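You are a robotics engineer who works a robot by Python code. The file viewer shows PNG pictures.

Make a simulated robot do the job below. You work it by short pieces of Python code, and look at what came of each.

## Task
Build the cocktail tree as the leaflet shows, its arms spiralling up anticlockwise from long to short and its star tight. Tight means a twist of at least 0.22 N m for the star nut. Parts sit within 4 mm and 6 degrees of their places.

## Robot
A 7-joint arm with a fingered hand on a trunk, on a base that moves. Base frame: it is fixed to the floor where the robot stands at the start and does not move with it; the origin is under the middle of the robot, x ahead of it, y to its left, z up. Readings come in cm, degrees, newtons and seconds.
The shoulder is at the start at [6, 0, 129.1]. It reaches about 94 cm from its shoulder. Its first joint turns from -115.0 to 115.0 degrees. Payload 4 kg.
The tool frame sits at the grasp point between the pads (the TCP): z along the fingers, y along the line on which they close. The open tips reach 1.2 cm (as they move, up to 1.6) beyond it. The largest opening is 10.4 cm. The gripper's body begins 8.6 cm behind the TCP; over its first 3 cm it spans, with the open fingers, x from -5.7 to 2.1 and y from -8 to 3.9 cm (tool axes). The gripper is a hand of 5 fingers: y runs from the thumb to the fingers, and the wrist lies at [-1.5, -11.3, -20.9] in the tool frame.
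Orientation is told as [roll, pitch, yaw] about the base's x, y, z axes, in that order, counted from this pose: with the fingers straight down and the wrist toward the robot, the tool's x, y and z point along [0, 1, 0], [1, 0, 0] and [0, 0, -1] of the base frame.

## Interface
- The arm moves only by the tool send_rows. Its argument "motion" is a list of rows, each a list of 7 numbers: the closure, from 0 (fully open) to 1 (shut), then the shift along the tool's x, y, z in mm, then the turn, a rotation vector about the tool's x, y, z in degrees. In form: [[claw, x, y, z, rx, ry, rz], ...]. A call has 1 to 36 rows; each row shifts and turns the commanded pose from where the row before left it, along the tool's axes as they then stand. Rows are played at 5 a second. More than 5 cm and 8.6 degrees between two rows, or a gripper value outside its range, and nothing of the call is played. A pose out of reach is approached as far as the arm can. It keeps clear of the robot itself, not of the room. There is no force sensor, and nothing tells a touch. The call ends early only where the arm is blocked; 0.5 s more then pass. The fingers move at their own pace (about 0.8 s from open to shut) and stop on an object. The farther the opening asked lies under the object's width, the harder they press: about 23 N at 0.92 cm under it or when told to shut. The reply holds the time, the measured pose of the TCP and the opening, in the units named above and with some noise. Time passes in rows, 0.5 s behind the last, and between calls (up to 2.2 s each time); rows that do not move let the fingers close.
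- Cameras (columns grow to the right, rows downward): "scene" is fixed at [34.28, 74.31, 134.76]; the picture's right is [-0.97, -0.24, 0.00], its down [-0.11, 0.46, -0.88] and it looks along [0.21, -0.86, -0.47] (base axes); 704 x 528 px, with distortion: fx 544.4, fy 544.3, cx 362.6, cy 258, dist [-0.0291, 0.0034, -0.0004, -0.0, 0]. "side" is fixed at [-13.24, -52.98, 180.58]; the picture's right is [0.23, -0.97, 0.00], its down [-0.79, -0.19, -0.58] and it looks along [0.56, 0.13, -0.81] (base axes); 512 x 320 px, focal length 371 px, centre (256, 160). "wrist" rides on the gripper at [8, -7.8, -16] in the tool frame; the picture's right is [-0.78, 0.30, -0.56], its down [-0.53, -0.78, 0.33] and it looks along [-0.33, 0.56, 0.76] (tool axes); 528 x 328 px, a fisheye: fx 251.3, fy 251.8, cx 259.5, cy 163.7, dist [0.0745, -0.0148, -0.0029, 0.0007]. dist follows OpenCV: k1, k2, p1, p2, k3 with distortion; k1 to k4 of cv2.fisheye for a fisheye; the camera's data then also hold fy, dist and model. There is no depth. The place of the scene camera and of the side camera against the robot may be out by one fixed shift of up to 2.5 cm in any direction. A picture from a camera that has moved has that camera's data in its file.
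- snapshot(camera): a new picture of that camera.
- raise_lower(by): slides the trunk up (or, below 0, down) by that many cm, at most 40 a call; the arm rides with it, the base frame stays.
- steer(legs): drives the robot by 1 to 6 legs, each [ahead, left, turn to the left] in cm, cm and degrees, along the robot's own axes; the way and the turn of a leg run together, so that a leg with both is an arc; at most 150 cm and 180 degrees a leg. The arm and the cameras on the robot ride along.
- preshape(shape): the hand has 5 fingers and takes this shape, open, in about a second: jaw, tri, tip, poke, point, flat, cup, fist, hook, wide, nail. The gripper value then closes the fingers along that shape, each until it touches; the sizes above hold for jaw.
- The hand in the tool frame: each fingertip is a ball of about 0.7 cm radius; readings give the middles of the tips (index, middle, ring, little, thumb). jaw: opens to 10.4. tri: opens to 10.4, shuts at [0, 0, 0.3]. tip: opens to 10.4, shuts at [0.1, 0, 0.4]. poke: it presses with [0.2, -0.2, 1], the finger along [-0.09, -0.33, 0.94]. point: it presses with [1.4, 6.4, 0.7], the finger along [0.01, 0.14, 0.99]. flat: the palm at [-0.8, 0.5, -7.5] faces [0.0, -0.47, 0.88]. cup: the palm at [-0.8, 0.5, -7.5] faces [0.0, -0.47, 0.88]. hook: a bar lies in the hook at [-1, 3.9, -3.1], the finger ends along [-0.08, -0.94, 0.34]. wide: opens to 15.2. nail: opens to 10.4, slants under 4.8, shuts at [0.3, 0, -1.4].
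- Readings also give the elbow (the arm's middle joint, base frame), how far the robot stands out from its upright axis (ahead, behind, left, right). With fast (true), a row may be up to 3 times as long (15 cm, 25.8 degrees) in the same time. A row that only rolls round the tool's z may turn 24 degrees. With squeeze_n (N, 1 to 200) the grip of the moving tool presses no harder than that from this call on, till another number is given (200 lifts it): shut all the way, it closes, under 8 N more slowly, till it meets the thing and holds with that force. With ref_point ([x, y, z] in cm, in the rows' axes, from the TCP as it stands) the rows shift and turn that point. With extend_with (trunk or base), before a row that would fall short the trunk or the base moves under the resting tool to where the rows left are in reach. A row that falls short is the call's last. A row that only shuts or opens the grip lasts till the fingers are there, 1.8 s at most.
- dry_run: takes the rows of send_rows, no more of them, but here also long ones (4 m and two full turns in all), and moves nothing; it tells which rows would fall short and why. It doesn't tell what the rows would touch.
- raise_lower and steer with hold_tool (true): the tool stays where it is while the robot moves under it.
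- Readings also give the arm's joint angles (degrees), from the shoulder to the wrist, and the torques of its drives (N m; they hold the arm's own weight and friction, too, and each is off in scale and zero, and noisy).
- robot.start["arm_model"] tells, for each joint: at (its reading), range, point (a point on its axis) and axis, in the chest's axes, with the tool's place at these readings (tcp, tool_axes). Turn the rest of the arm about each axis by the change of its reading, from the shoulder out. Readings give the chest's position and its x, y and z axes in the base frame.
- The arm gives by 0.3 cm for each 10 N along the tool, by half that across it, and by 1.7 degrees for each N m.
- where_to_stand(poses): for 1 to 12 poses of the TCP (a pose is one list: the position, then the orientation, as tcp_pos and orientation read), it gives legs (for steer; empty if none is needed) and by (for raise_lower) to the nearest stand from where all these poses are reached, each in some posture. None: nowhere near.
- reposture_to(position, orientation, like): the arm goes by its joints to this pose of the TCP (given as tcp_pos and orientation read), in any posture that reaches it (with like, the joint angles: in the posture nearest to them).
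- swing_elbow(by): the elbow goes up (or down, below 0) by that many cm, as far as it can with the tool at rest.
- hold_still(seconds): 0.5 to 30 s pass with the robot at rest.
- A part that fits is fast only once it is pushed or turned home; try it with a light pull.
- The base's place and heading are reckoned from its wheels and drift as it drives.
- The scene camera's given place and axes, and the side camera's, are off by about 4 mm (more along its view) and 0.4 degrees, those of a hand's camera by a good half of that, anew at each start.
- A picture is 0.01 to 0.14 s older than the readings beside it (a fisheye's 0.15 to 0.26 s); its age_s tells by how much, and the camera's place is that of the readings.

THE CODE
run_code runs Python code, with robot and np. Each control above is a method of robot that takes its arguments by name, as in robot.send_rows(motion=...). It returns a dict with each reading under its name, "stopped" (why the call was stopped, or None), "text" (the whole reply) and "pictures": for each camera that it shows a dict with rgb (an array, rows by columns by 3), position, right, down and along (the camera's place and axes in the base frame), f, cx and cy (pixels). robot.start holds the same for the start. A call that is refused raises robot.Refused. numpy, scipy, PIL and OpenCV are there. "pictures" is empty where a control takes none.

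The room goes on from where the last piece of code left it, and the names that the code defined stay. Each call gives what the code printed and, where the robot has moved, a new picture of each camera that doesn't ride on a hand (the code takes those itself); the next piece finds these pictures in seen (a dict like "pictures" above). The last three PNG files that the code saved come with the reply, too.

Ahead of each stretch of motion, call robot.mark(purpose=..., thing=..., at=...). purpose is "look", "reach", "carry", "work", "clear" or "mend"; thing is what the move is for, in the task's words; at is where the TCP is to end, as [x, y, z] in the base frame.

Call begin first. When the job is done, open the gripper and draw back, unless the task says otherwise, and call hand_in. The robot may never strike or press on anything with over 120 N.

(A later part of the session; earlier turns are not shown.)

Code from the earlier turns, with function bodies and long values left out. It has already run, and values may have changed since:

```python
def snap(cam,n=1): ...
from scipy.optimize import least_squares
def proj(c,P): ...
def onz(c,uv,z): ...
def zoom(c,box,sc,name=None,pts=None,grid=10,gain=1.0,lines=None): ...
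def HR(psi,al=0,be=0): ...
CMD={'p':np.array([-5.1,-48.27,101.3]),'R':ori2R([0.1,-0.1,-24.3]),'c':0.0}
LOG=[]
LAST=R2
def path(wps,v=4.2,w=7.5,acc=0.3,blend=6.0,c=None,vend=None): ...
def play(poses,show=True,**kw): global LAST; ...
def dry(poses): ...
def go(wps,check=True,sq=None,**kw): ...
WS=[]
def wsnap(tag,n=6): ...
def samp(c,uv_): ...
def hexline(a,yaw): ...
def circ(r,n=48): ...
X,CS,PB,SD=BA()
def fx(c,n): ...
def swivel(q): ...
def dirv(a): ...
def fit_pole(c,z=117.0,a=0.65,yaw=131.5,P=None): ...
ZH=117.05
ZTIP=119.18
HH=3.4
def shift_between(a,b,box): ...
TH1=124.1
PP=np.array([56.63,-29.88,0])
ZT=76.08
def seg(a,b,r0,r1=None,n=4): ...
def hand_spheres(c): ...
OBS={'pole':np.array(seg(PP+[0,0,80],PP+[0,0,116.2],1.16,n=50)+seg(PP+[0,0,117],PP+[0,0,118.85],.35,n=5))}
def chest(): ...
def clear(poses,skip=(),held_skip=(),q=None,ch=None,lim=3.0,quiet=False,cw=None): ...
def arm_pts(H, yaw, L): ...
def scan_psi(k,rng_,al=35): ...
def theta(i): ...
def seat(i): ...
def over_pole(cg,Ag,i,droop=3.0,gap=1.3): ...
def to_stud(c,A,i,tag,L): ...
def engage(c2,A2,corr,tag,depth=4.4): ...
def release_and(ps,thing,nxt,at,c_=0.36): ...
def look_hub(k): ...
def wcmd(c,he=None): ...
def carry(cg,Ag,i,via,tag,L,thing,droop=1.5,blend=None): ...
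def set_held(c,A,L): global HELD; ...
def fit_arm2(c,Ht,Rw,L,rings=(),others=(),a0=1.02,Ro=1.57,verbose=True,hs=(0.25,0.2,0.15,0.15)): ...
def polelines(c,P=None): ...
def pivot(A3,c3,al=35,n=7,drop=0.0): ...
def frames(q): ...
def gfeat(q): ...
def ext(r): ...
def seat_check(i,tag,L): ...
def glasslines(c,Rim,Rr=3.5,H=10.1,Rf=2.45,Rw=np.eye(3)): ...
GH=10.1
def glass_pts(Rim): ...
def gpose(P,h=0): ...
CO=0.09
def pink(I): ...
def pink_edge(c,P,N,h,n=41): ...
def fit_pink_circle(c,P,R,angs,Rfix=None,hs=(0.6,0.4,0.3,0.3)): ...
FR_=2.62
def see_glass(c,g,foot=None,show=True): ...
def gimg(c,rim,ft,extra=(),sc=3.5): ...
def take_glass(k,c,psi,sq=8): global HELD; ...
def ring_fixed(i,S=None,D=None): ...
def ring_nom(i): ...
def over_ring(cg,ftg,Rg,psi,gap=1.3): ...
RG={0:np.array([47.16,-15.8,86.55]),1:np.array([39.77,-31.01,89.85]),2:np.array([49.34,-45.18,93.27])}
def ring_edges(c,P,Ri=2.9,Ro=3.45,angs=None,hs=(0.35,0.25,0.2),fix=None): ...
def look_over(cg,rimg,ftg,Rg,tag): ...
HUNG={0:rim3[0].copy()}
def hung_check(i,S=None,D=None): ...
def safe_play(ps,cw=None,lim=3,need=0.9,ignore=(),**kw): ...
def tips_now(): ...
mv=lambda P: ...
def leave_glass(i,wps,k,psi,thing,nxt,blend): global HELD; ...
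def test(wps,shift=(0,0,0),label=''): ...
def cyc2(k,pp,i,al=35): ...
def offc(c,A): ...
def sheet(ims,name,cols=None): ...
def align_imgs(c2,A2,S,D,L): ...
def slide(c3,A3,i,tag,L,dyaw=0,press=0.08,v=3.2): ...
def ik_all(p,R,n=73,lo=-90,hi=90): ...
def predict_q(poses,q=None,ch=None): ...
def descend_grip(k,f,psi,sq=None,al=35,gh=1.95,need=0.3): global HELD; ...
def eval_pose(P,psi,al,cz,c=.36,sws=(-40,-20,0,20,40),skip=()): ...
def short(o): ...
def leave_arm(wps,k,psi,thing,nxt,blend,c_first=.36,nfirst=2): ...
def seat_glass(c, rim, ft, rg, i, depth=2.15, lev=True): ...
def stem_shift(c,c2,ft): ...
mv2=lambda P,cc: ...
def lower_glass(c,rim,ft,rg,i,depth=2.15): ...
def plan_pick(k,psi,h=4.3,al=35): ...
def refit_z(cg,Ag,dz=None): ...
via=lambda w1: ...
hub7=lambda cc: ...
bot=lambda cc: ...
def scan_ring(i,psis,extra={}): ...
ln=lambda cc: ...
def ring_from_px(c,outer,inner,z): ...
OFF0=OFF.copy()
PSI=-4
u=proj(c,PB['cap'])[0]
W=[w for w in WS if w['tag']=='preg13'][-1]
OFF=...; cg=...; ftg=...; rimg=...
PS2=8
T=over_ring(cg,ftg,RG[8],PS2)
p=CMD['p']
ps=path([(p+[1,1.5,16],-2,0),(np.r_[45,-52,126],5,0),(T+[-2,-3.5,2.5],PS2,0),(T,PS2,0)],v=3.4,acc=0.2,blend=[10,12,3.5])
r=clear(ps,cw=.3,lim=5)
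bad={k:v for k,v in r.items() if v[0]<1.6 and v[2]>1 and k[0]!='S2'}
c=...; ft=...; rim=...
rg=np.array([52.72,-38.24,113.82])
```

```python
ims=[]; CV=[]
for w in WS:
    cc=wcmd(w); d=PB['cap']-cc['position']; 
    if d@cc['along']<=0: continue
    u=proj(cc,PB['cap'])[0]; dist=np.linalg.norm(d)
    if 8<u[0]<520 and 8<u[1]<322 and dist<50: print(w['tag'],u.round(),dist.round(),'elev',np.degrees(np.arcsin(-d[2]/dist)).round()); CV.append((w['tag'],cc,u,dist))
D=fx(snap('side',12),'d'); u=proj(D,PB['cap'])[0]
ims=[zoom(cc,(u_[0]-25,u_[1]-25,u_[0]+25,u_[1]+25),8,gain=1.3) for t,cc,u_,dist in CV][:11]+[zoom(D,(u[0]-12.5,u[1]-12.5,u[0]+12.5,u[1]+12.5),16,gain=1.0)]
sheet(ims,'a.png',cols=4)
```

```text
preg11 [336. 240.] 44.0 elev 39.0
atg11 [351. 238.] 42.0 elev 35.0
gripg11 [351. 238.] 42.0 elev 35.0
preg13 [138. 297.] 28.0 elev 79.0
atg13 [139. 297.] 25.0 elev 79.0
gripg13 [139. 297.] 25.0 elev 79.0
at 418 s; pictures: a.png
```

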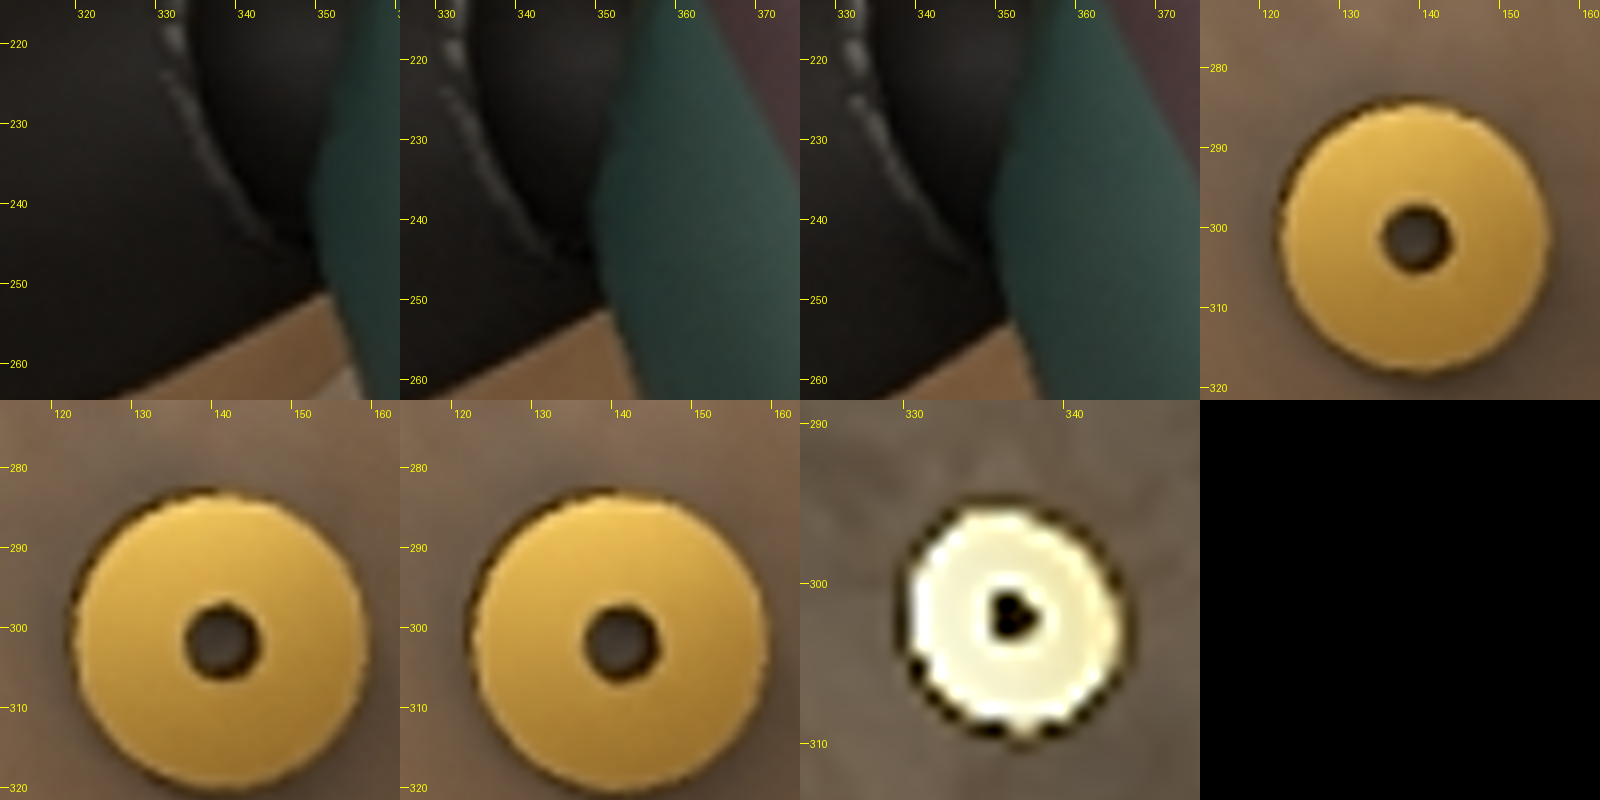

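```python
cc=[v for v in CV if v[0]=='gripg13'][0][1]
for z in (ZT+0.5,ZT+0.8):
    P=onz(cc,np.array([141.3,301.8]),z); print(P,np.linalg.norm(onz(cc,np.array([123.3,301.8]),z)-onz(cc,np.array([159.6,301.8]),z)),np.linalg.norm(onz(cc,np.array([136.6,301.8]),z)-onz(cc,np.array([146.2,301.8]),z)),onz(D,np.array([336.8,302.1]),z))
HELD=None; OBS['G9']=glass_pts(HUNG[8]-[0.12,0.1,0])
CAP=np.array([18.1,-68.3,ZT+0.6]); PSI=-10; Tp=np.r_[CAP[:2],ZT+1.1+3.6]-OFF; p=CMD['p']
ps=path([(p+[0,0,6.5],8,0),(np.r_[38,-53,118],0,0),(Tp+[1.5,1.5,12],PSI,0),(Tp,PSI,0)],blend=[3.5,12,10],c=.48); ps=[(P,R,CO if j<5 else .48) for j,(P,R,_) in enumerate(ps)]
r=clear(ps,lim=5); t=dry(ps+[(Tp-[0,0,3.8],HR(PSI),.48)]); print(t)
if t.startswith('every') and min(v[0] for v in r.values())>0.45:
    release_and(ps,'ninth glass','cap',Tp-[0,0,3.6],c_=CO); print(LAST['elbow'],LAST['fingertips'])
    HUNG[8]=HUNG[8]+[0,0.1,0]; OBS['G9']=glass_pts(HUNG[8])
    W=wsnap('precap',6); c=wcmd(W); u=proj(c,CAP)[0]
    sheet([zoom(c,(u[0]-30,u[1]-30,u[0]+30,u[1]+30),10,gain=1.3)]+hung_check(8),'a.png')
```

```text
[ 17.93 -68.39  76.58] 3.352100876866137 0.8851495945561593 [ 18.39 -68.04  76.58]
[ 17.96 -68.33  76.88] 3.3115769208397006 0.8744489132329296 [ 18.3  -67.99  76.88]
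clearance: {'G9': (0.82, 'index', 0), 'S2': (2.04, 'index', 0), 'cap': (3.05, 'index', 19), 'table': (3.56, 'index', 19), 'wallR': (3.66, 'wrist', 19)} of 20
  q end [  56.   82.  -36.   64.   86.   71. -134.] min margin 33.0 min|q6| 57.0 max step 8.0 unreach 0
every row is in reach
{"joints allow a turn about the tool's z of": [230.0, -150.0]}
t 424.7 n 20 cmd [ 17.98 -68.5   80.76 -10.     0.     0.  ] err [ 0.29  0.35 -0.31] [ 0.61 -0.    0.3 ] gap 5.35 
   q [55.1, 82.0, -36.9, 65.3, 87.1, 71.0, -134.3] tq [-2.6, -30.32, -2.42, -3.19, 0.68, 0.53, 0.06] chest z 119.83
{"joints allow a turn about the tool's z of": [360.0, -90.0]}
[22.35, -46.69, 124.66] [[0.91, 3.41, 0.32], [-0.93, 3.39, 0.47], [-2.46, -0.68, -5.5], [-3.57, -0.75, -6.21], [-0.02, -3.49, 0.28]]
at 425 s; pictures: scene, side, a.png
```

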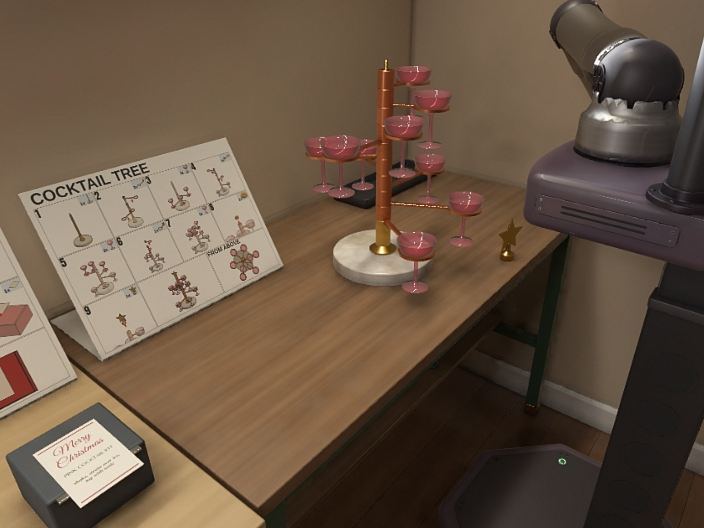

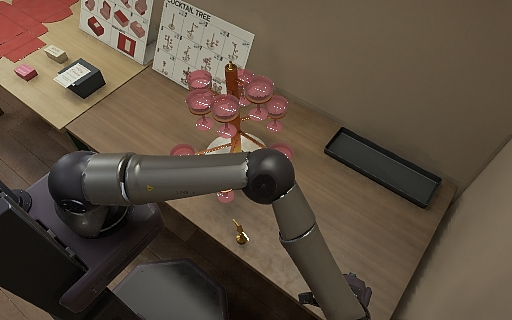

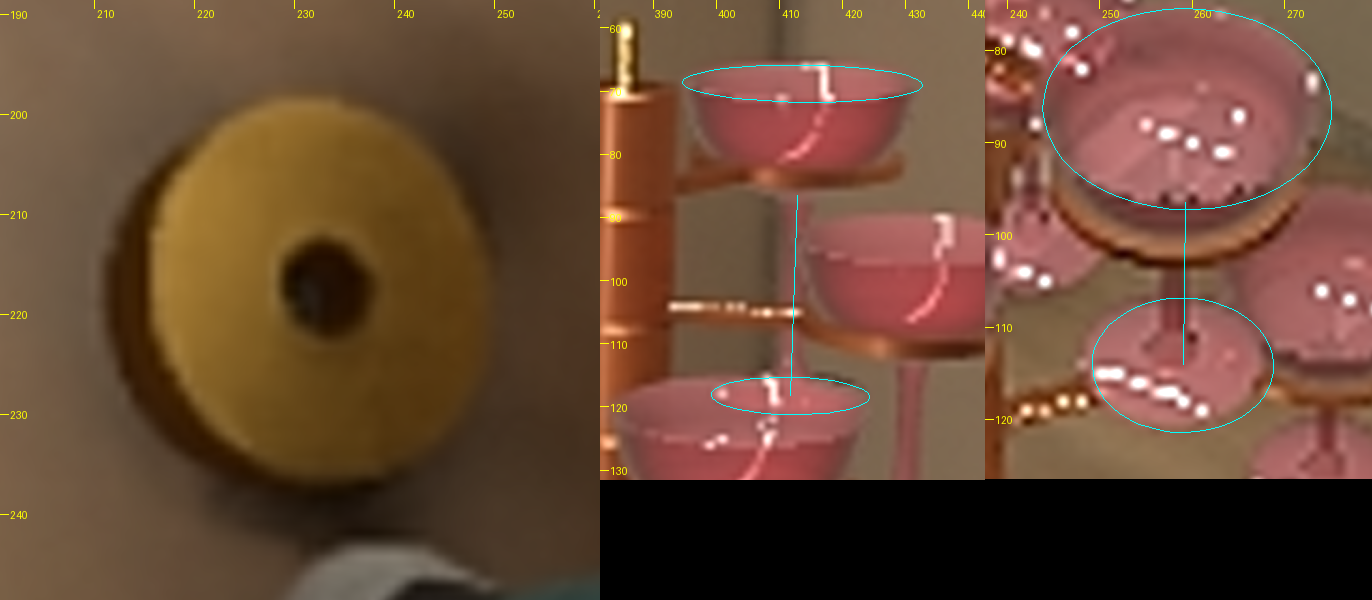

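```python
W['off']=np.array([OFF[0],OFF[1],-0.3]); c=wcmd(W)
def circ_pts(c,P,R,angs,h,mode='lum',sign=None,Rw=np.eye(3)):
    N=np.array([dirv(a) for a in angs])@Rw.T; Q=P+N*R
    ts=np.linspace(-h,h,41); out=[]
    for q_,n_ in zip(Q,N):
        I=samp(c,proj(c,q_+ts[:,None]*n_)); f_=I.sum(1) if mode=='lum' else (I[:,1]-I[:,2]) if mode=='gold' else I[:,0]-I[:,2]
        g=np.gradient(f_); g=np.abs(g) if sign is None else sign*g; j=g.argmax()
        if 0<j<40: dj=(g[j-1]-g[j+1])/(2*(g[j-1]-2*g[j]+g[j+1])+1e-9); out.append(proj(c,q_+(ts[j]+dj*(ts[1]-ts[0]))*n_)[0])
    return np.array(out)
az=np.degrees(np.arctan2(*(c['position']-CAP)[[1,0]]))
P=onz(c,np.array([232.5,217.5]),ZT+0.9)
top=circ_pts(c,P,1.66,np.arange(0,360,10),0.2,'gold',-1); bot=circ_pts(c,P-[0,0,.9],1.66,az+np.arange(-50,51,10),0.15,'lum',1)
hole=circ_pts(c,onz(c,np.array([233.2,217.2]),ZT+0.9),0.44,np.arange(0,360,20),0.15,'gold',1)
def res(x):
    a=np.array([np.hypot(*(onz(c,u,ZT+x[3])-np.r_[x[:2],0])[:2])-x[2] for u in top]); b=np.array([np.hypot(*(onz(c,u,ZT)-np.r_[x[:2],0])[:2])-x[2] for u in bot]); h=np.array([np.hypot(*(onz(c,u,ZT+x[4])-np.r_[x[:2],0])[:2])-x[5] for u in hole]); return np.r_[a,b,h]
s=least_squares(res,[P[0],P[1],1.66,.9,.9,.44],loss='soft_l1',f_scale=.03); print(s.x.round(3).tolist(),np.abs(s.fun).mean())
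x=s.x; u=proj(c,P)[0]
zoom(c,(u[0]-30,u[1]-30,u[0]+30,u[1]+30),12,'a.png',gain=1.6,lines=[proj(c,np.r_[x[:2],ZT+z]+circ(r)) for z,r in ((0,x[2]),(x[3],x[2]),(x[4],x[5]))]);
```

```text
[18.083, -68.185, 1.677, 0.867, 0.888, 0.372] 0.024620640540624635
at 425 s; pictures: a.png
```

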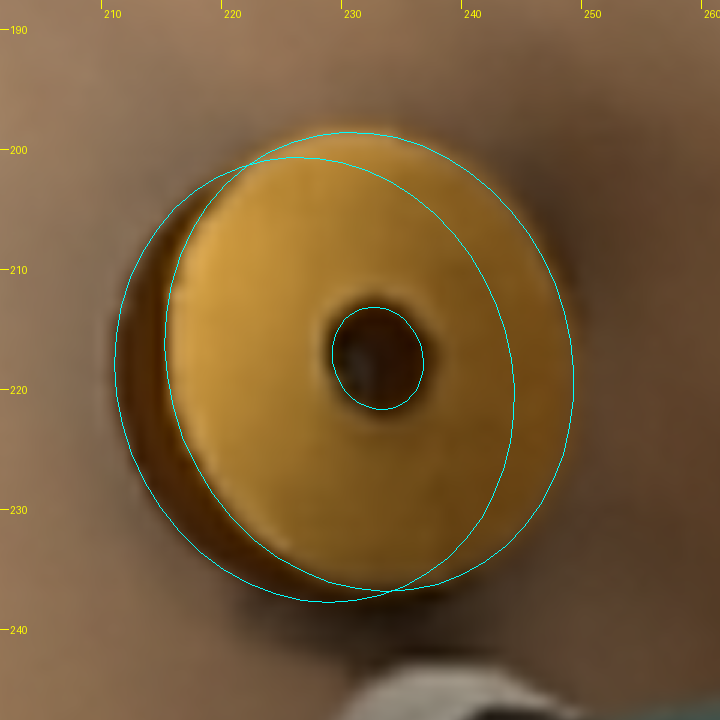

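```python
CAPR,CAPH=1.677,0.88; CAP=np.array([18.083,-68.185,ZT])
T=np.r_[CAP[:2]+0.12*dirv(PSI)[:2]-OFF[:2],ZT+1.08+0.3]
go([(T+[0,0,1.5],PSI,0),(T,PSI,0)],v=1.3,blend=.8,acc=0.5,check=False); print(ext(LAST)[0],LAST['tcp_pos'],LAST['fingertips'])
W=wsnap('atcap',5); W['off']=np.array([OFF[0],OFF[1],LOG[-1]['e'][2]]); c=wcmd(W)
caplines=lambda c,P,Rw=np.eye(3):[proj(c,P+(circ(r)+[0,0,z])@Rw.T) for z,r in ((0,CAPR),(CAPH,CAPR),(CAPH,0.42))]
zoom(c,(200,155,310,275),6,'a.png',gain=1.6,lines=caplines(c,CAP));
```

```text
t 426.1 n 5 cmd [ 18.08 -68.41  77.46 -10.     0.     0.  ] err [ 0.19  0.44 -0.25] [ 0.61 -0.    0.3 ] gap 5.35 
   q [56.3, 85.8, -35.2, 62.4, 87.7, 69.0, -135.0] tq [-1.65, -29.3, -2.98, -3.5, 0.79, 0.56, 0.11] chest z 119.83
{"joints allow a turn about the tool's z of": [250.0, -80.0]}
[ 0.78  2.61  1.56 -0.42  0.17 -0.25] [18.27, -67.97, 77.21] [[0.91, 3.41, 0.32], [-0.93, 3.39, 0.47], [-2.46, -0.68, -5.5], [-3.57, -0.75, -6.21], [-0.02, -3.49, 0.28]]
at 426 s; pictures: scene, side, a.png
```

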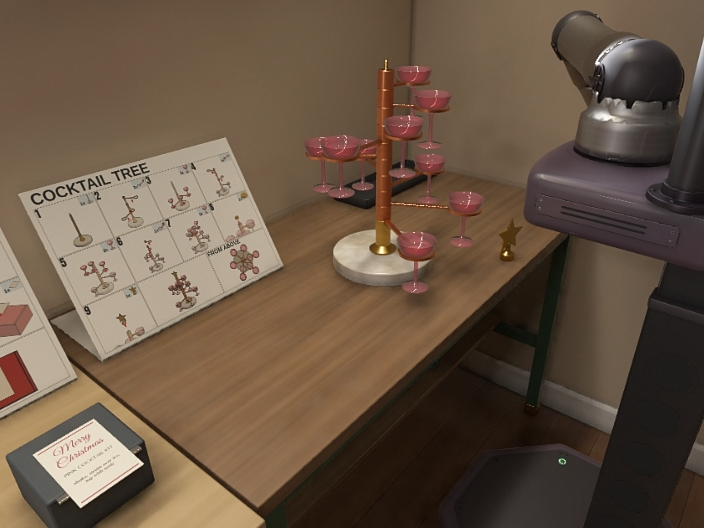

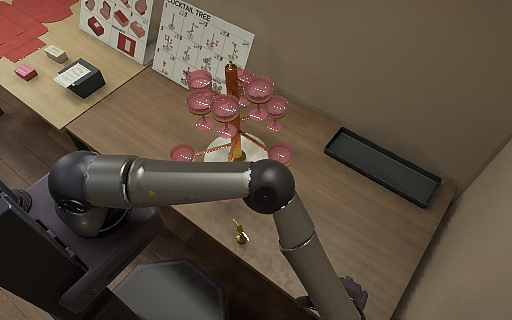

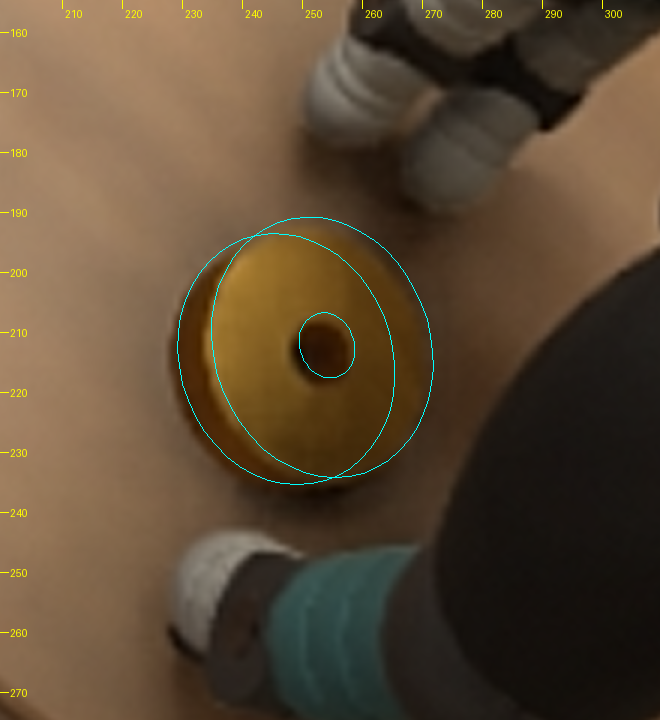

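```python
p=CMD['p']+[-0.08,0,-0.17]
play([(p,CMD['R'],0.52),(p,CMD['R'],1.0),(p,CMD['R'],1.0),(p,CMD['R'],1.0)],squeeze_n=10); print(ext(LAST)[0],LAST['tcp_pos'],LAST['fingertips'])
W=wsnap('gripcap',5); W['off']=np.array([OFF[0],OFF[1],LOG[-1]['e'][2]]); cg=wcmd(W)
zoom(cg,(200,155,310,275),6,'a.png',gain=1.6,lines=caplines(cg,CAP));
```

```text
t 427.6 n 4 cmd [ 18.   -68.41  77.29 -10.     0.     0.  ] err [ 0.19  0.45 -0.18] [0.63 0.09 0.3 ] gap 2.18 
   q [56.4, 85.8, -35.3, 62.4, 87.7, 69.0, -135.1] tq [-1.96, -26.63, -1.98, -2.5, 0.47, 0.27, 0.08] chest z 119.83
{"joints allow a turn about the tool's z of": [250.0, -80.0]}
[-0.13  1.93  6.74 -0.34  0.19 -0.21] [18.19, -67.96, 77.11] [[0.93, 1.49, 0.42], [-0.97, 1.69, 0.39], [-2.46, -0.68, -5.5], [-3.57, -0.75, -6.21], [0.0, -2.53, 0.44]]
at 428 s; pictures: scene, side, a.png
```

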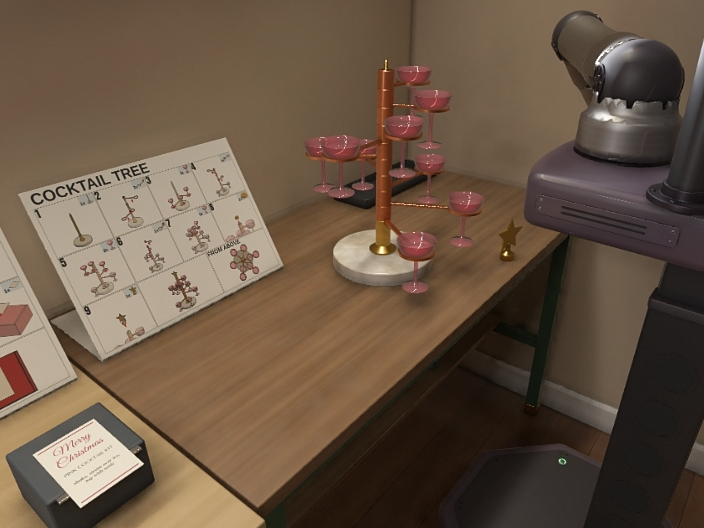

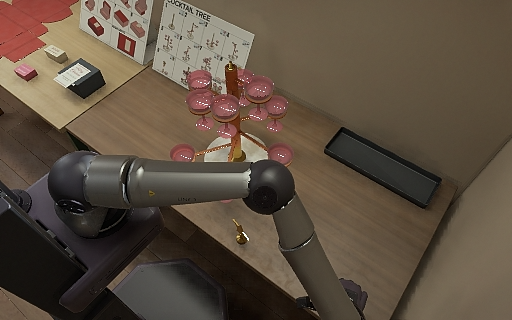

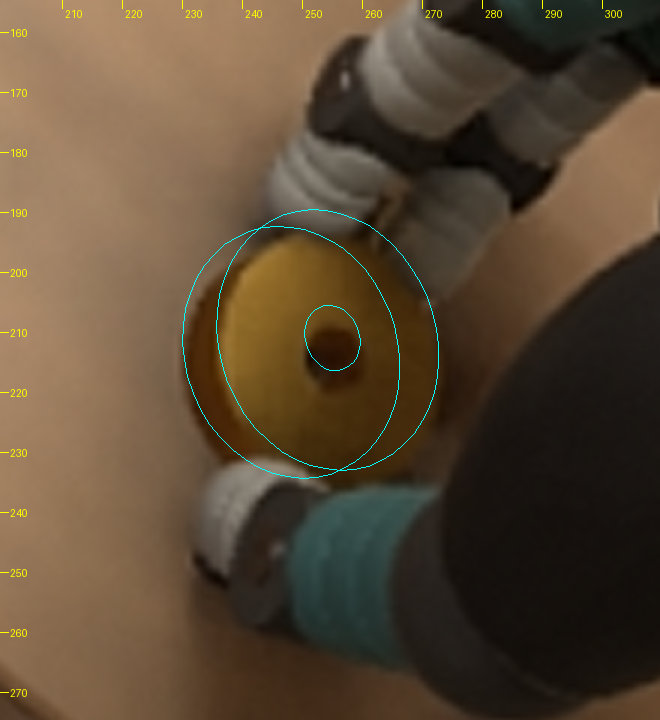

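```python
robot.mark(purpose='carry',thing='cap',at=(PP+[0,0,118.3]).round(1).tolist())
p=CMD['p']; play([(p+[0,0,dz],CMD['R'],1.0) for dz in (0.4,1.1,1.9,2.7,3.3)]); print(LAST['fingertips'])
W=wsnap('liftcap',6); c=wcmd(W)
P=c['tp']+c['tR']@cg['tR'].T@(CAP+[-0.26,-0.14,0]-cg['tp'])
sheet([zoom(cg,(215,170,295,255),8,gain=1.9),zoom(c,(215,170,295,255),8,gain=1.9)],'a.png')
```

```text
t 429.2 n 5 cmd [ 18.   -68.41  80.59 -10.     0.     0.  ] err [ 0.46  0.4  -0.12] [ 0.59 -0.1   0.3 ] gap 2.11 
   q [55.2, 82.0, -36.8, 65.5, 87.1, 70.9, -134.5] tq [-2.24, -29.45, -3.09, -3.02, 0.79, 0.76, 0.15] chest z 119.87
{"joints allow a turn about the tool's z of": [360.0, -90.0]}
[[0.93, 1.49, 0.42], [-0.82, 1.76, 0.42], [-2.49, -0.46, -6.55], [-3.71, -0.54, -6.99], [0.0, -2.3, 0.28]]
at 429 s; pictures: scene, side, a.png
```

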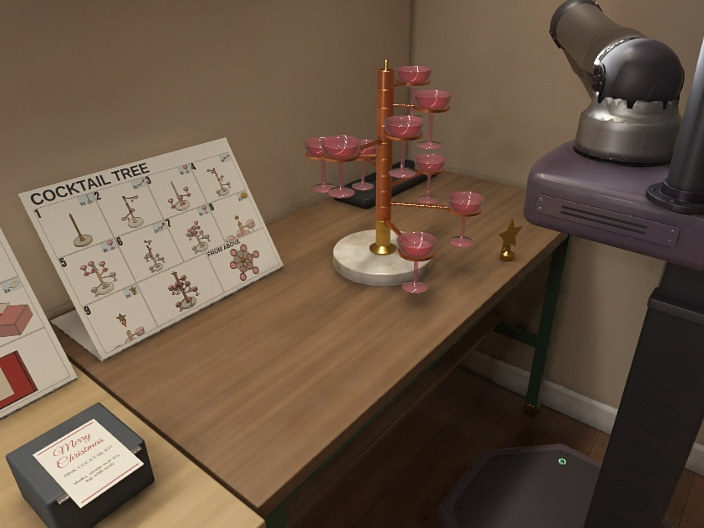

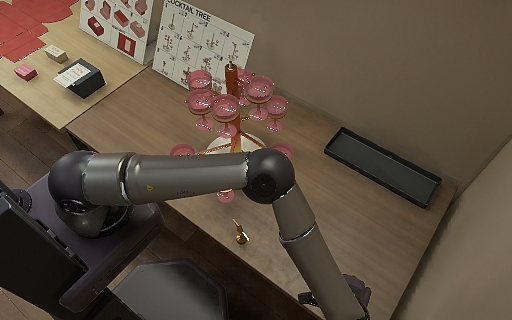

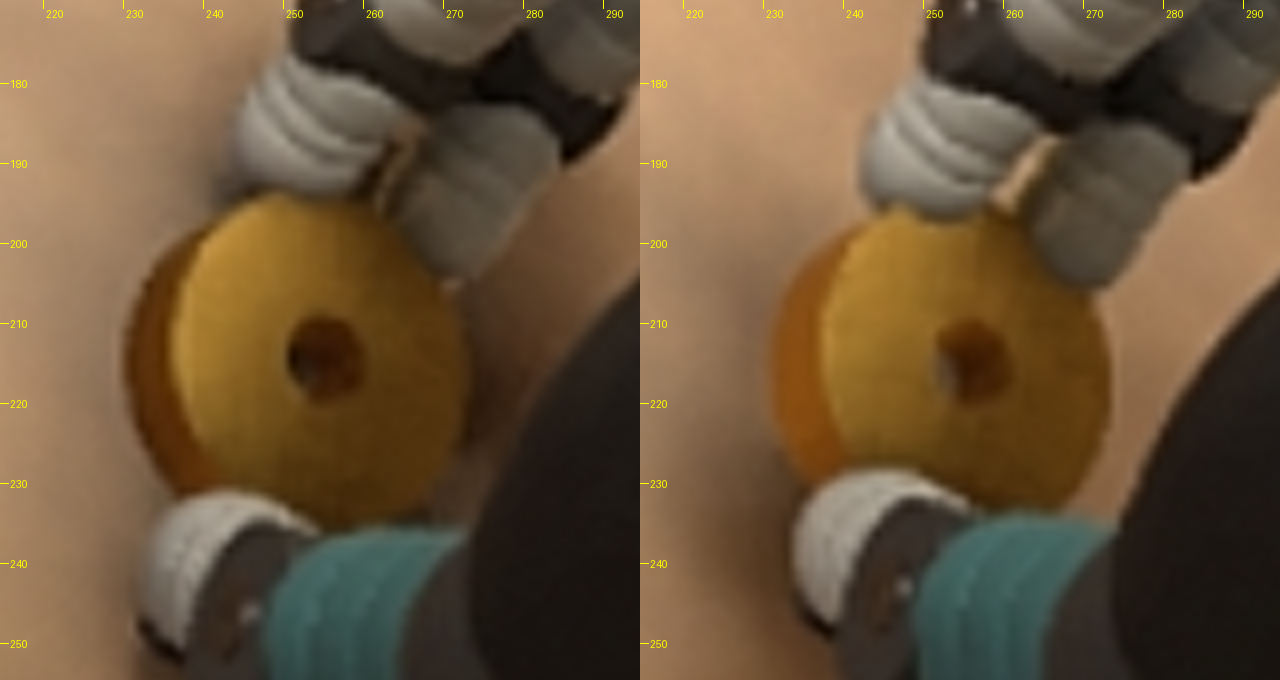

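```python
capT=c['tR'].T@(onz(c,np.array([256.3,214.7]),c['tp'][2]-0.17)-c['tp']); print('hole top in tool frame',capT)
Hs=np.array([np.r_[capT+q_+[0,0,.44],.44] for q_ in circ(1.25,12)[:-1]]); HELD=Hs; OBS.pop('cap',None)
PS2=12; R=HR(PS2); PPc=PP+[-0.1,-0.1,0]
T=PPc+[0,0,ZTIP+1.0+CAPH]-R@capT-OFF; print(T)
p=CMD['p']; ps=path([(p+[2,3,17],-8,0),(np.r_[44,-50,123],5,0),(T+[-3,-4.5,1.5],PS2,0),(T,PS2,0)],v=3.4,acc=0.2,blend=[10,12,3])
safe_play(ps,cw=.73,lim=5); print(LAST['fingertips'])
W=wsnap('topcap',6); c=wcmd(W); S=fx(snap('scene',8),'s'); D=fx(snap('side',8),'d')
sheet([zoom(c,(205,170,295,255),7,gain=1.3),zoom(S,(362,30,408,82),11.5,gain=1.3),zoom(D,(211,38,249,82),13.5,gain=1.3)],'a.png')
```

```text
hole top in tool frame [-0.21 -0.25  0.17]
[ 56.61 -29.93 121.21]
clearance: {'pole*': (1.14, 'held', 26), 'pole': (1.5, 'index', 25), 'S2*': (3.01, 'held', 27), 'S2': (3.09, 'index', 27), 'wallR': (3.84, 'wrist', 0), 'table': (3.85, 'index', 0), 'table*': (3.92, 'held', 0), 'G9*': (4.73, 'held', 24), 'G9': (4.85, 'thumb', 24)} of 28
  q end [-24.   8. -39. 104.  43.  52. -72.] min margin 26.0 min|q6| 52.0 max step 5.0 unreach 0
t 435.8 n 28 cmd [ 56.61 -29.93 121.21  12.     0.     0.  ] err [ 0.19  0.28 -0.22] [ 0.43 -0.11 -0.1 ] gap 2.09 
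   q [-29.8, 8.7, -45.0, 104.4, 44.9, 52.2, -72.6] tq [-1.27, -12.23, -0.92, -6.47, 0.81, -0.33, 0.05] chest z 119.69
{"joints allow a turn about the tool's z of": [30.0, -120.0]}
[[0.93, 1.49, 0.42], [-0.94, 1.65, 0.45], [-2.41, -0.33, -6.57], [-3.74, -0.54, -7.04], [0.08, -2.37, 0.37]]
at 436 s; pictures: scene, side, a.png
```

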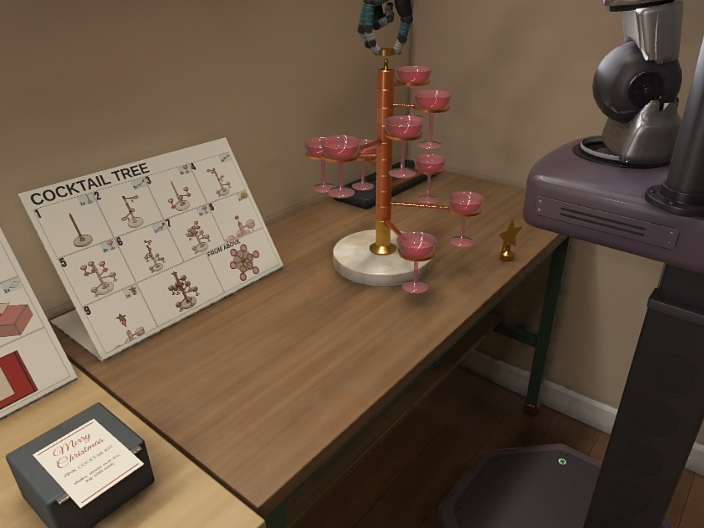

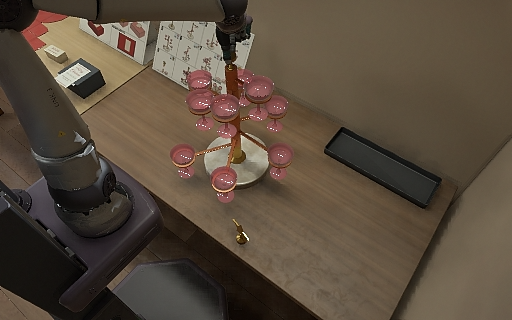

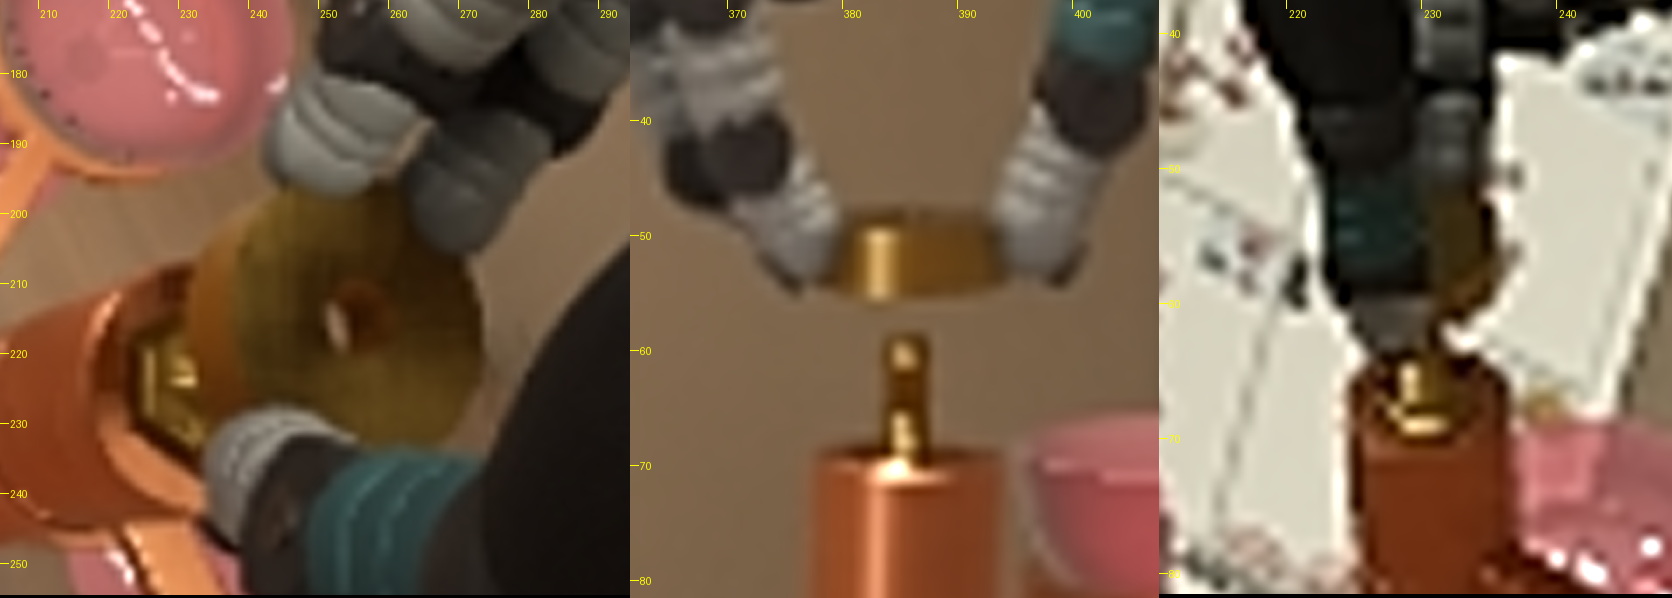

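```python
W['off']=np.array([OFF[0],OFF[1],-0.22]); c=wcmd(W)
Ct=c['tp']+c['tR']@capT; print('cap top pred',Ct)
hubT=PPc+[0,0,seat(8)+HH]
def lines_(c,Ct,Rw,hubT): return caplines(c,Ct-Rw@[0,0,CAPH],Rw)+[proj(c,Ct+(circ(.42)-[0,0,CAPH])@Rw.T),proj(c,hubT+circ(1.57)),proj(c,hubT+hexline(1.02,TH1)),proj(c,np.r_[hubT[:2],ZTIP]+circ(.33)),proj(c,np.r_[hubT[:2],ZH]+circ(.33))]
sheet([zoom(c,(208,188,282,252),11,gain=1.6),zoom(c,(208,188,282,252),11,gain=1.6,lines=lines_(c,Ct,np.eye(3),hubT))],'a.png')
sheet([zoom(S,(368,40,402,78),18,gain=1.4,lines=lines_(S,Ct,np.eye(3),hubT)),zoom(D,(215,45,245,80),19.5,gain=1.4,lines=lines_(D,Ct,np.eye(3),hubT))],'b.png')
```

```text
cap top pred [ 56.53 -29.98 120.82]
at 436 s; pictures: a.png, b.png
```

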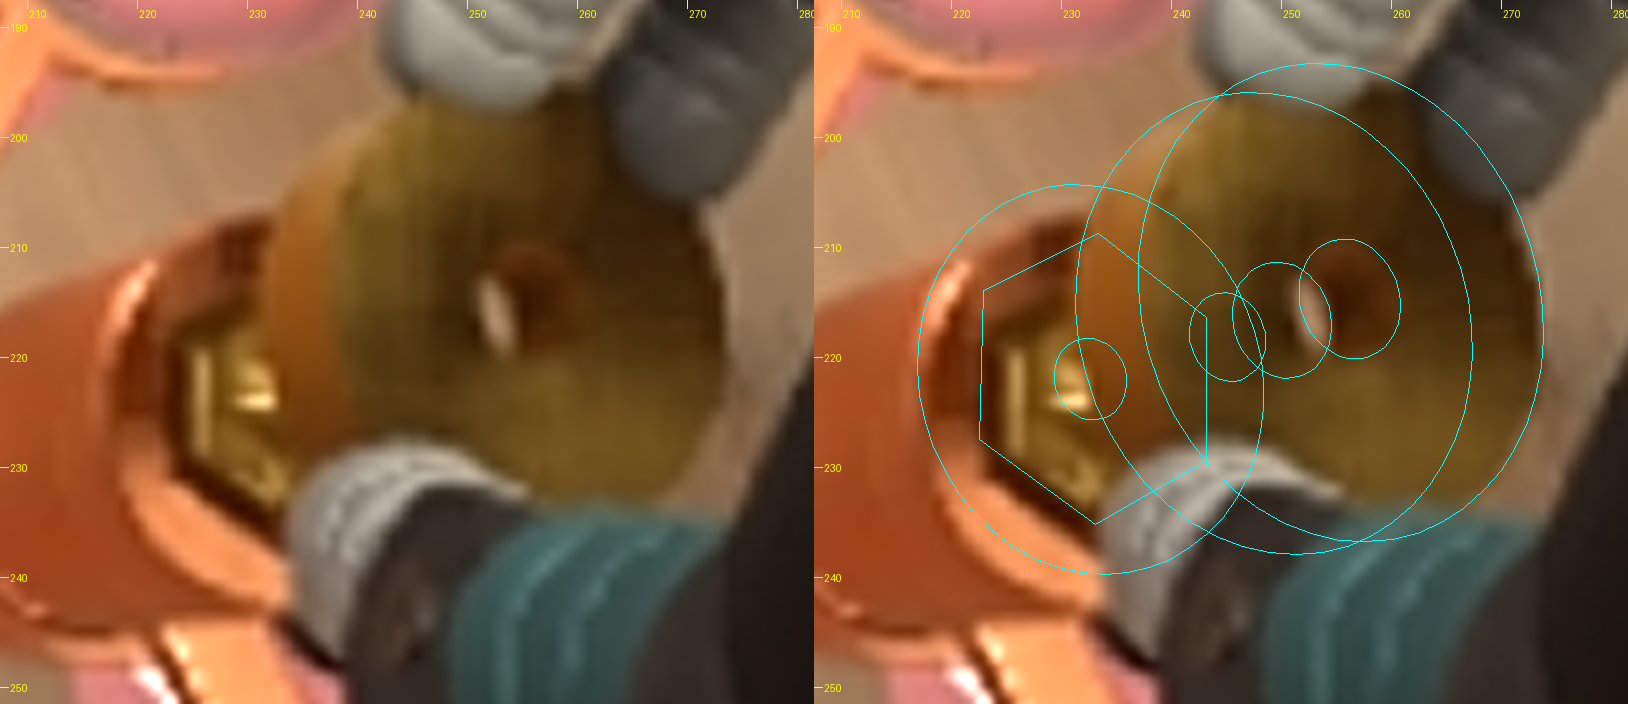

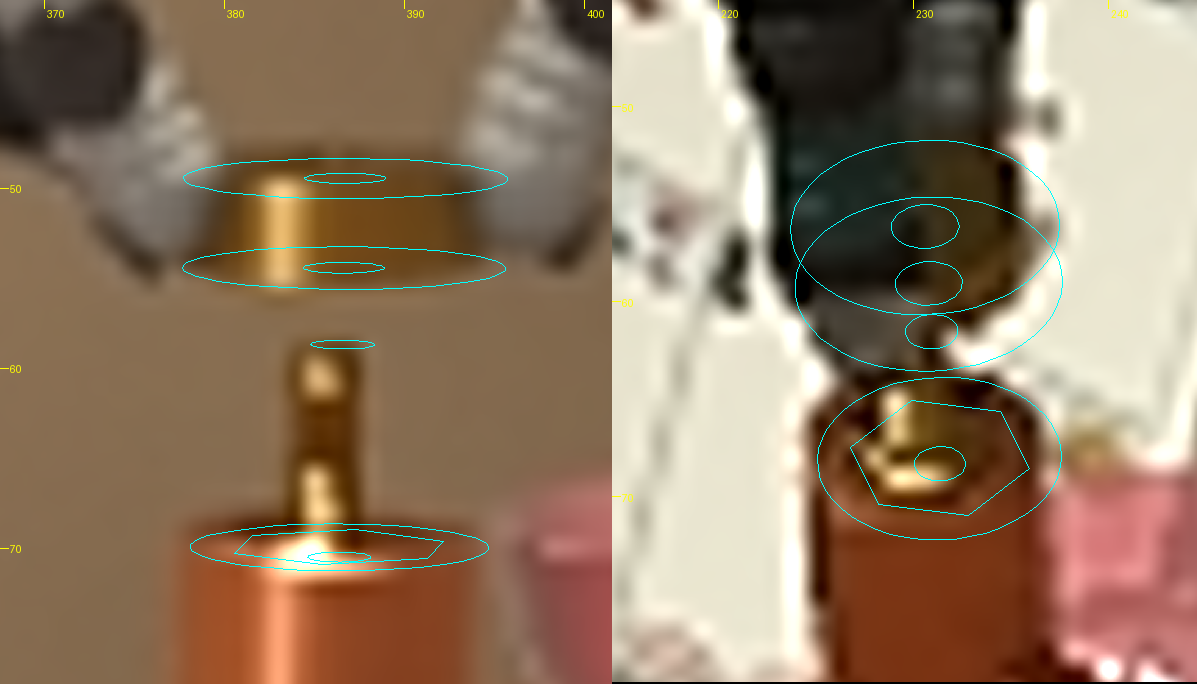

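```python
hx=hubT+hexline(1.02,TH1)[:6]; U=proj(c,hx); print(U.round(1))
for u_ in ((222.2,216.5),(222.0,229.6)):
    j=np.linalg.norm(U-u_,axis=1).argmin(); print(onz(c,np.array(u_),hubT[2])-hx[j])
pts_=np.array([(216.4,222),(218,231),(223,238),(232,242.3),(219,212),(226,207.3)]); Pz=np.array([onz(c,u_,hubT[2]) for u_ in pts_])
s=least_squares(lambda x:np.hypot(*(Pz[:,:2]-x).T)-1.57,hubT[:2]); print(s.x-hubT[:2],s.fun.round(2))
fp=fit_pole(c,P=np.r_[hubT[:2]+[-.1,-.15],ZH],a=.7,yaw=TH1); print(fp)
print('cap from side cam: right edge offset', onz(D,np.array([236.3,59.0]),Ct[2]-.88)-Ct)
```

```text
[[222.6 227.5]
 [233.1 235.2]
 [243.2 229.4]
 [243.3 216.4]
 [233.4 208.8]
 [223.  214. ]]
[-0.23 -0.07  0.  ]
[-0.18 -0.06  0.  ]
[-0.2  -0.05] [-0.02 -0.01 -0.    0.03  0.05 -0.01]
(array([ 56.3 , -30.08, 117.05]), np.float64(124.55582125984235), np.float64(0.688349502059797), np.float64(0.0044655651668718))
cap from side cam: right edge offset [ 0.35 -1.31 -0.88]
at 436 s; pictures: none, as the robot has not moved
```

```python
p=CMD['p']+[-0.11,-0.14,0]
play([(p-[0,0,dz],CMD['R'],1.0) for dz in (0.2,0.5,0.7)]); print(ext(LAST)[0])
W=wsnap('nearcap',8); W['off']=np.array([OFF[0],OFF[1],LOG[-1]['e'][2]]); c=wcmd(W); S=fx(snap('scene',12),'s'); D=fx(snap('side',8),'d')
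Ct=c['tp']+c['tR']@capT; fp=fit_pole(c,P=np.r_[56.3,-30.08,ZH],a=.7,yaw=TH1); print(Ct,fp); hubT=np.r_[fp[0][:2],seat(8)+HH]
sheet([zoom(c,(212,192,282,250),12,gain=1.8),zoom(c,(212,192,282,250),12,gain=1.8,lines=lines_(c,Ct,np.eye(3),hubT))],'a.png')
sheet([zoom(S,(370,44,402,78),20,gain=1.5),zoom(D,(215,45,245,80),19.5,gain=1.4)],'b.png')
```

```text
t 436.7 n 3 cmd [ 56.5  -30.07 120.51  12.     0.     0.  ] err [0.15 0.21 0.  ] [ 0.43 -0.11 -0.1 ] gap 2.09 
   q [-29.2, 9.2, -44.9, 105.1, 45.9, 51.8, -74.1] tq [-1.13, -10.75, -0.13, -6.43, 0.89, -0.39, 0.01] chest z 119.69
{"joints allow a turn about the tool's z of": [30.0, -120.0]}
[-2.51  1.85  2.59 -0.27 -0.1  -0.28]
[ 56.42 -30.12 120.34] (array([ 56.55, -29.97, 117.05]), np.float64(127.05080209701298), np.float64(0.7089361768519584), np.float64(0.011301354650751907))
at 437 s; pictures: scene, side, a.png, b.png
```

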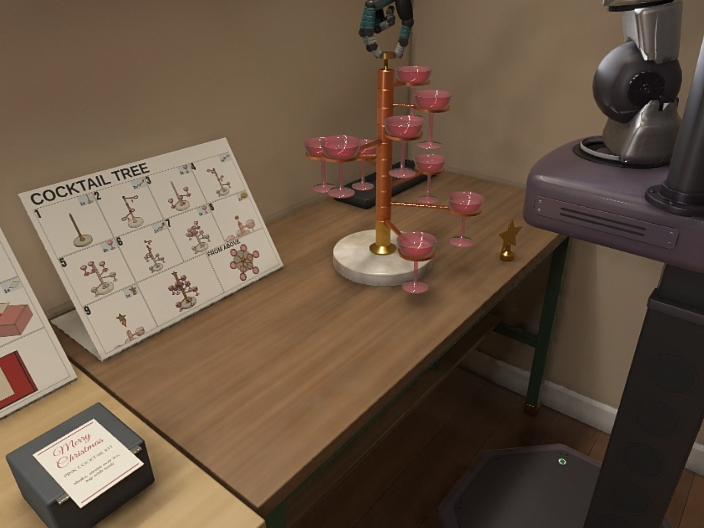

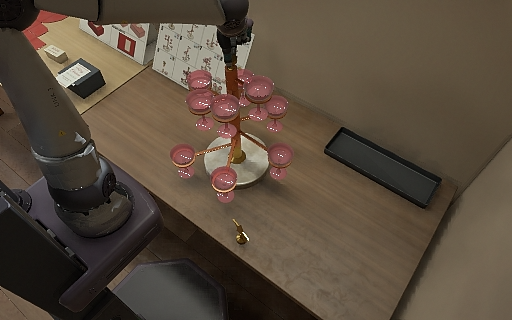

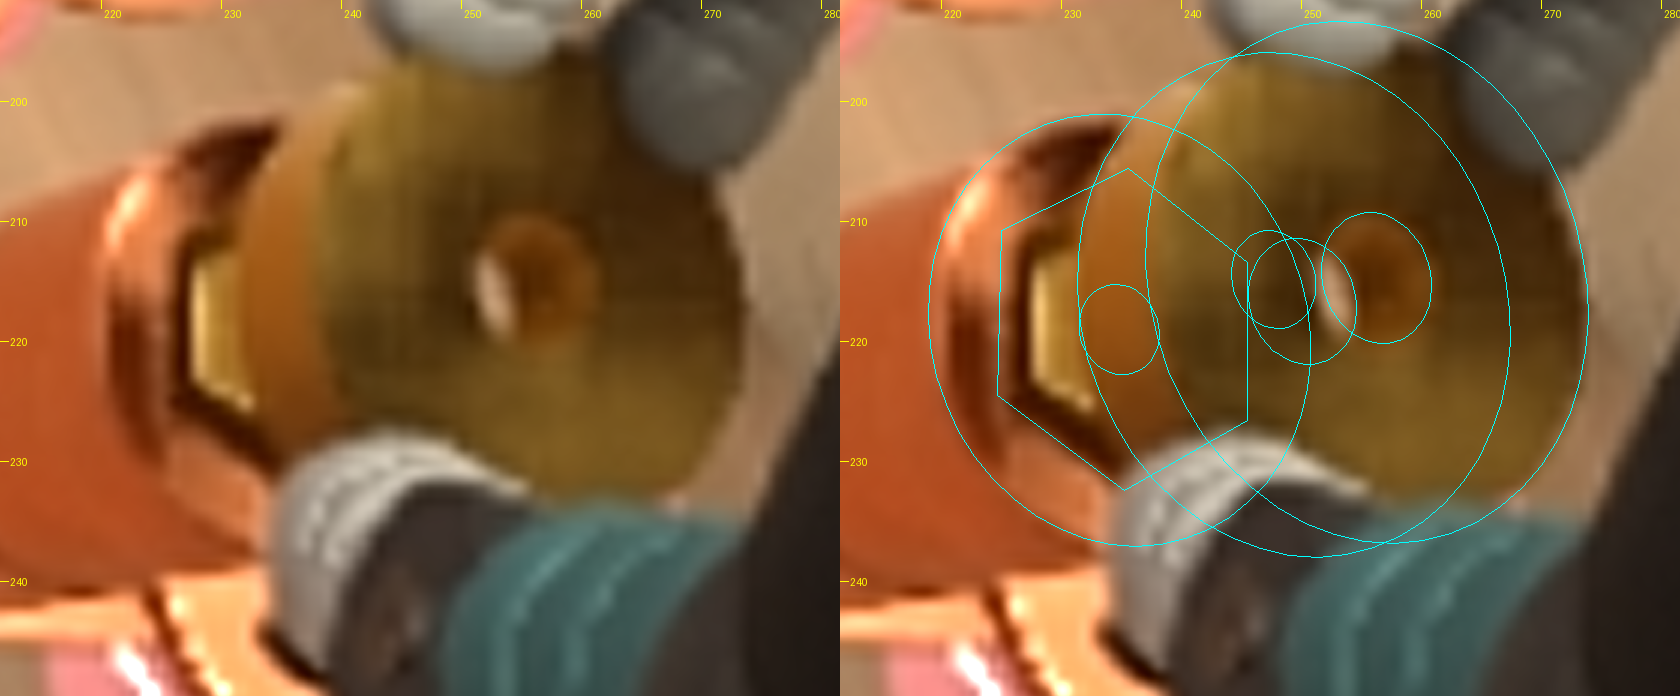

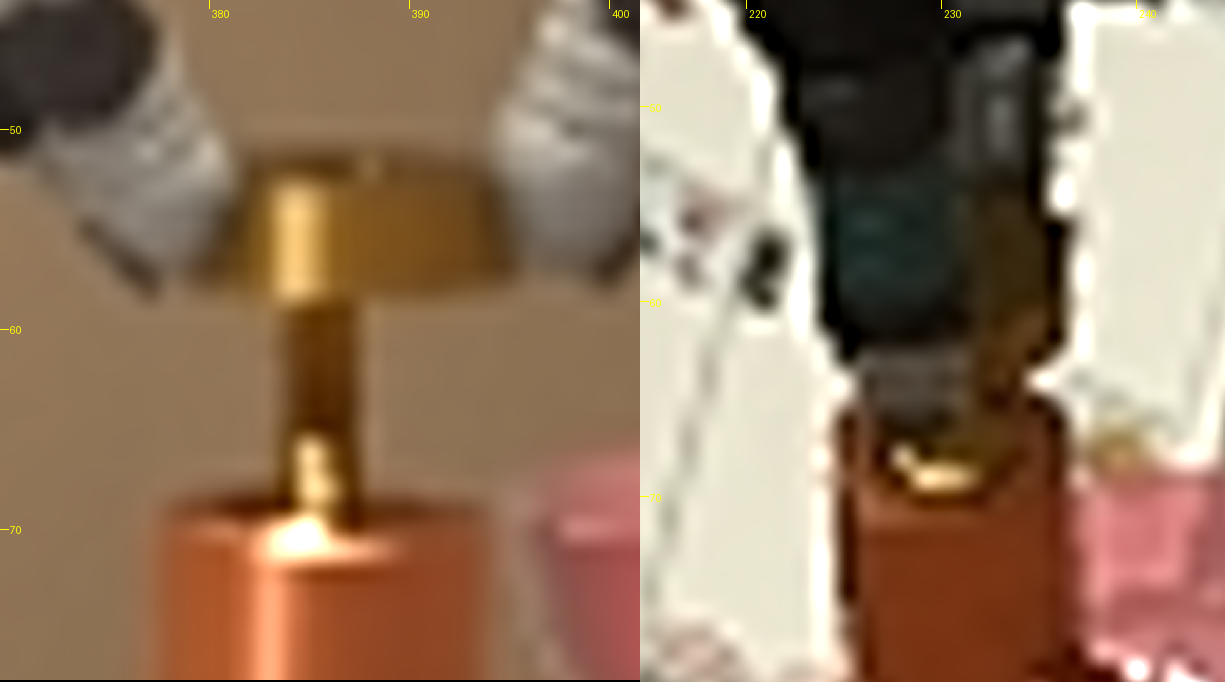

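```python
W2=wsnap('nearcap2',8); W2['off']=W['off']; c2=wcmd(W2); S2_=fx(snap('scene',12),'s'); D2=fx(snap('side',8),'d'); print(W2['r'].get('time'),W.get('age_s'),W2.get('age_s'),W2['r'].get('tcp_pos'),LAST['tcp_pos'],LAST['time'])
print(shift_between(c,c2,(212,200,232,245)),shift_between(S,S2_,(372,40,402,57)))
sheet([zoom(c2,(212,192,282,250),11,gain=1.8,lines=lines_(c2,Ct,np.eye(3),hubT)),zoom(S2_,(370,44,402,78),19,gain=1.5)],'a.png')
```

```text
None 0.233 0.233 None [56.65, -29.86, 120.51] 436.7
(array([ 0., -0.], dtype=float32), 1.0) (array([-0., -0.], dtype=float32), 1.0)
at 437 s; pictures: a.png
```

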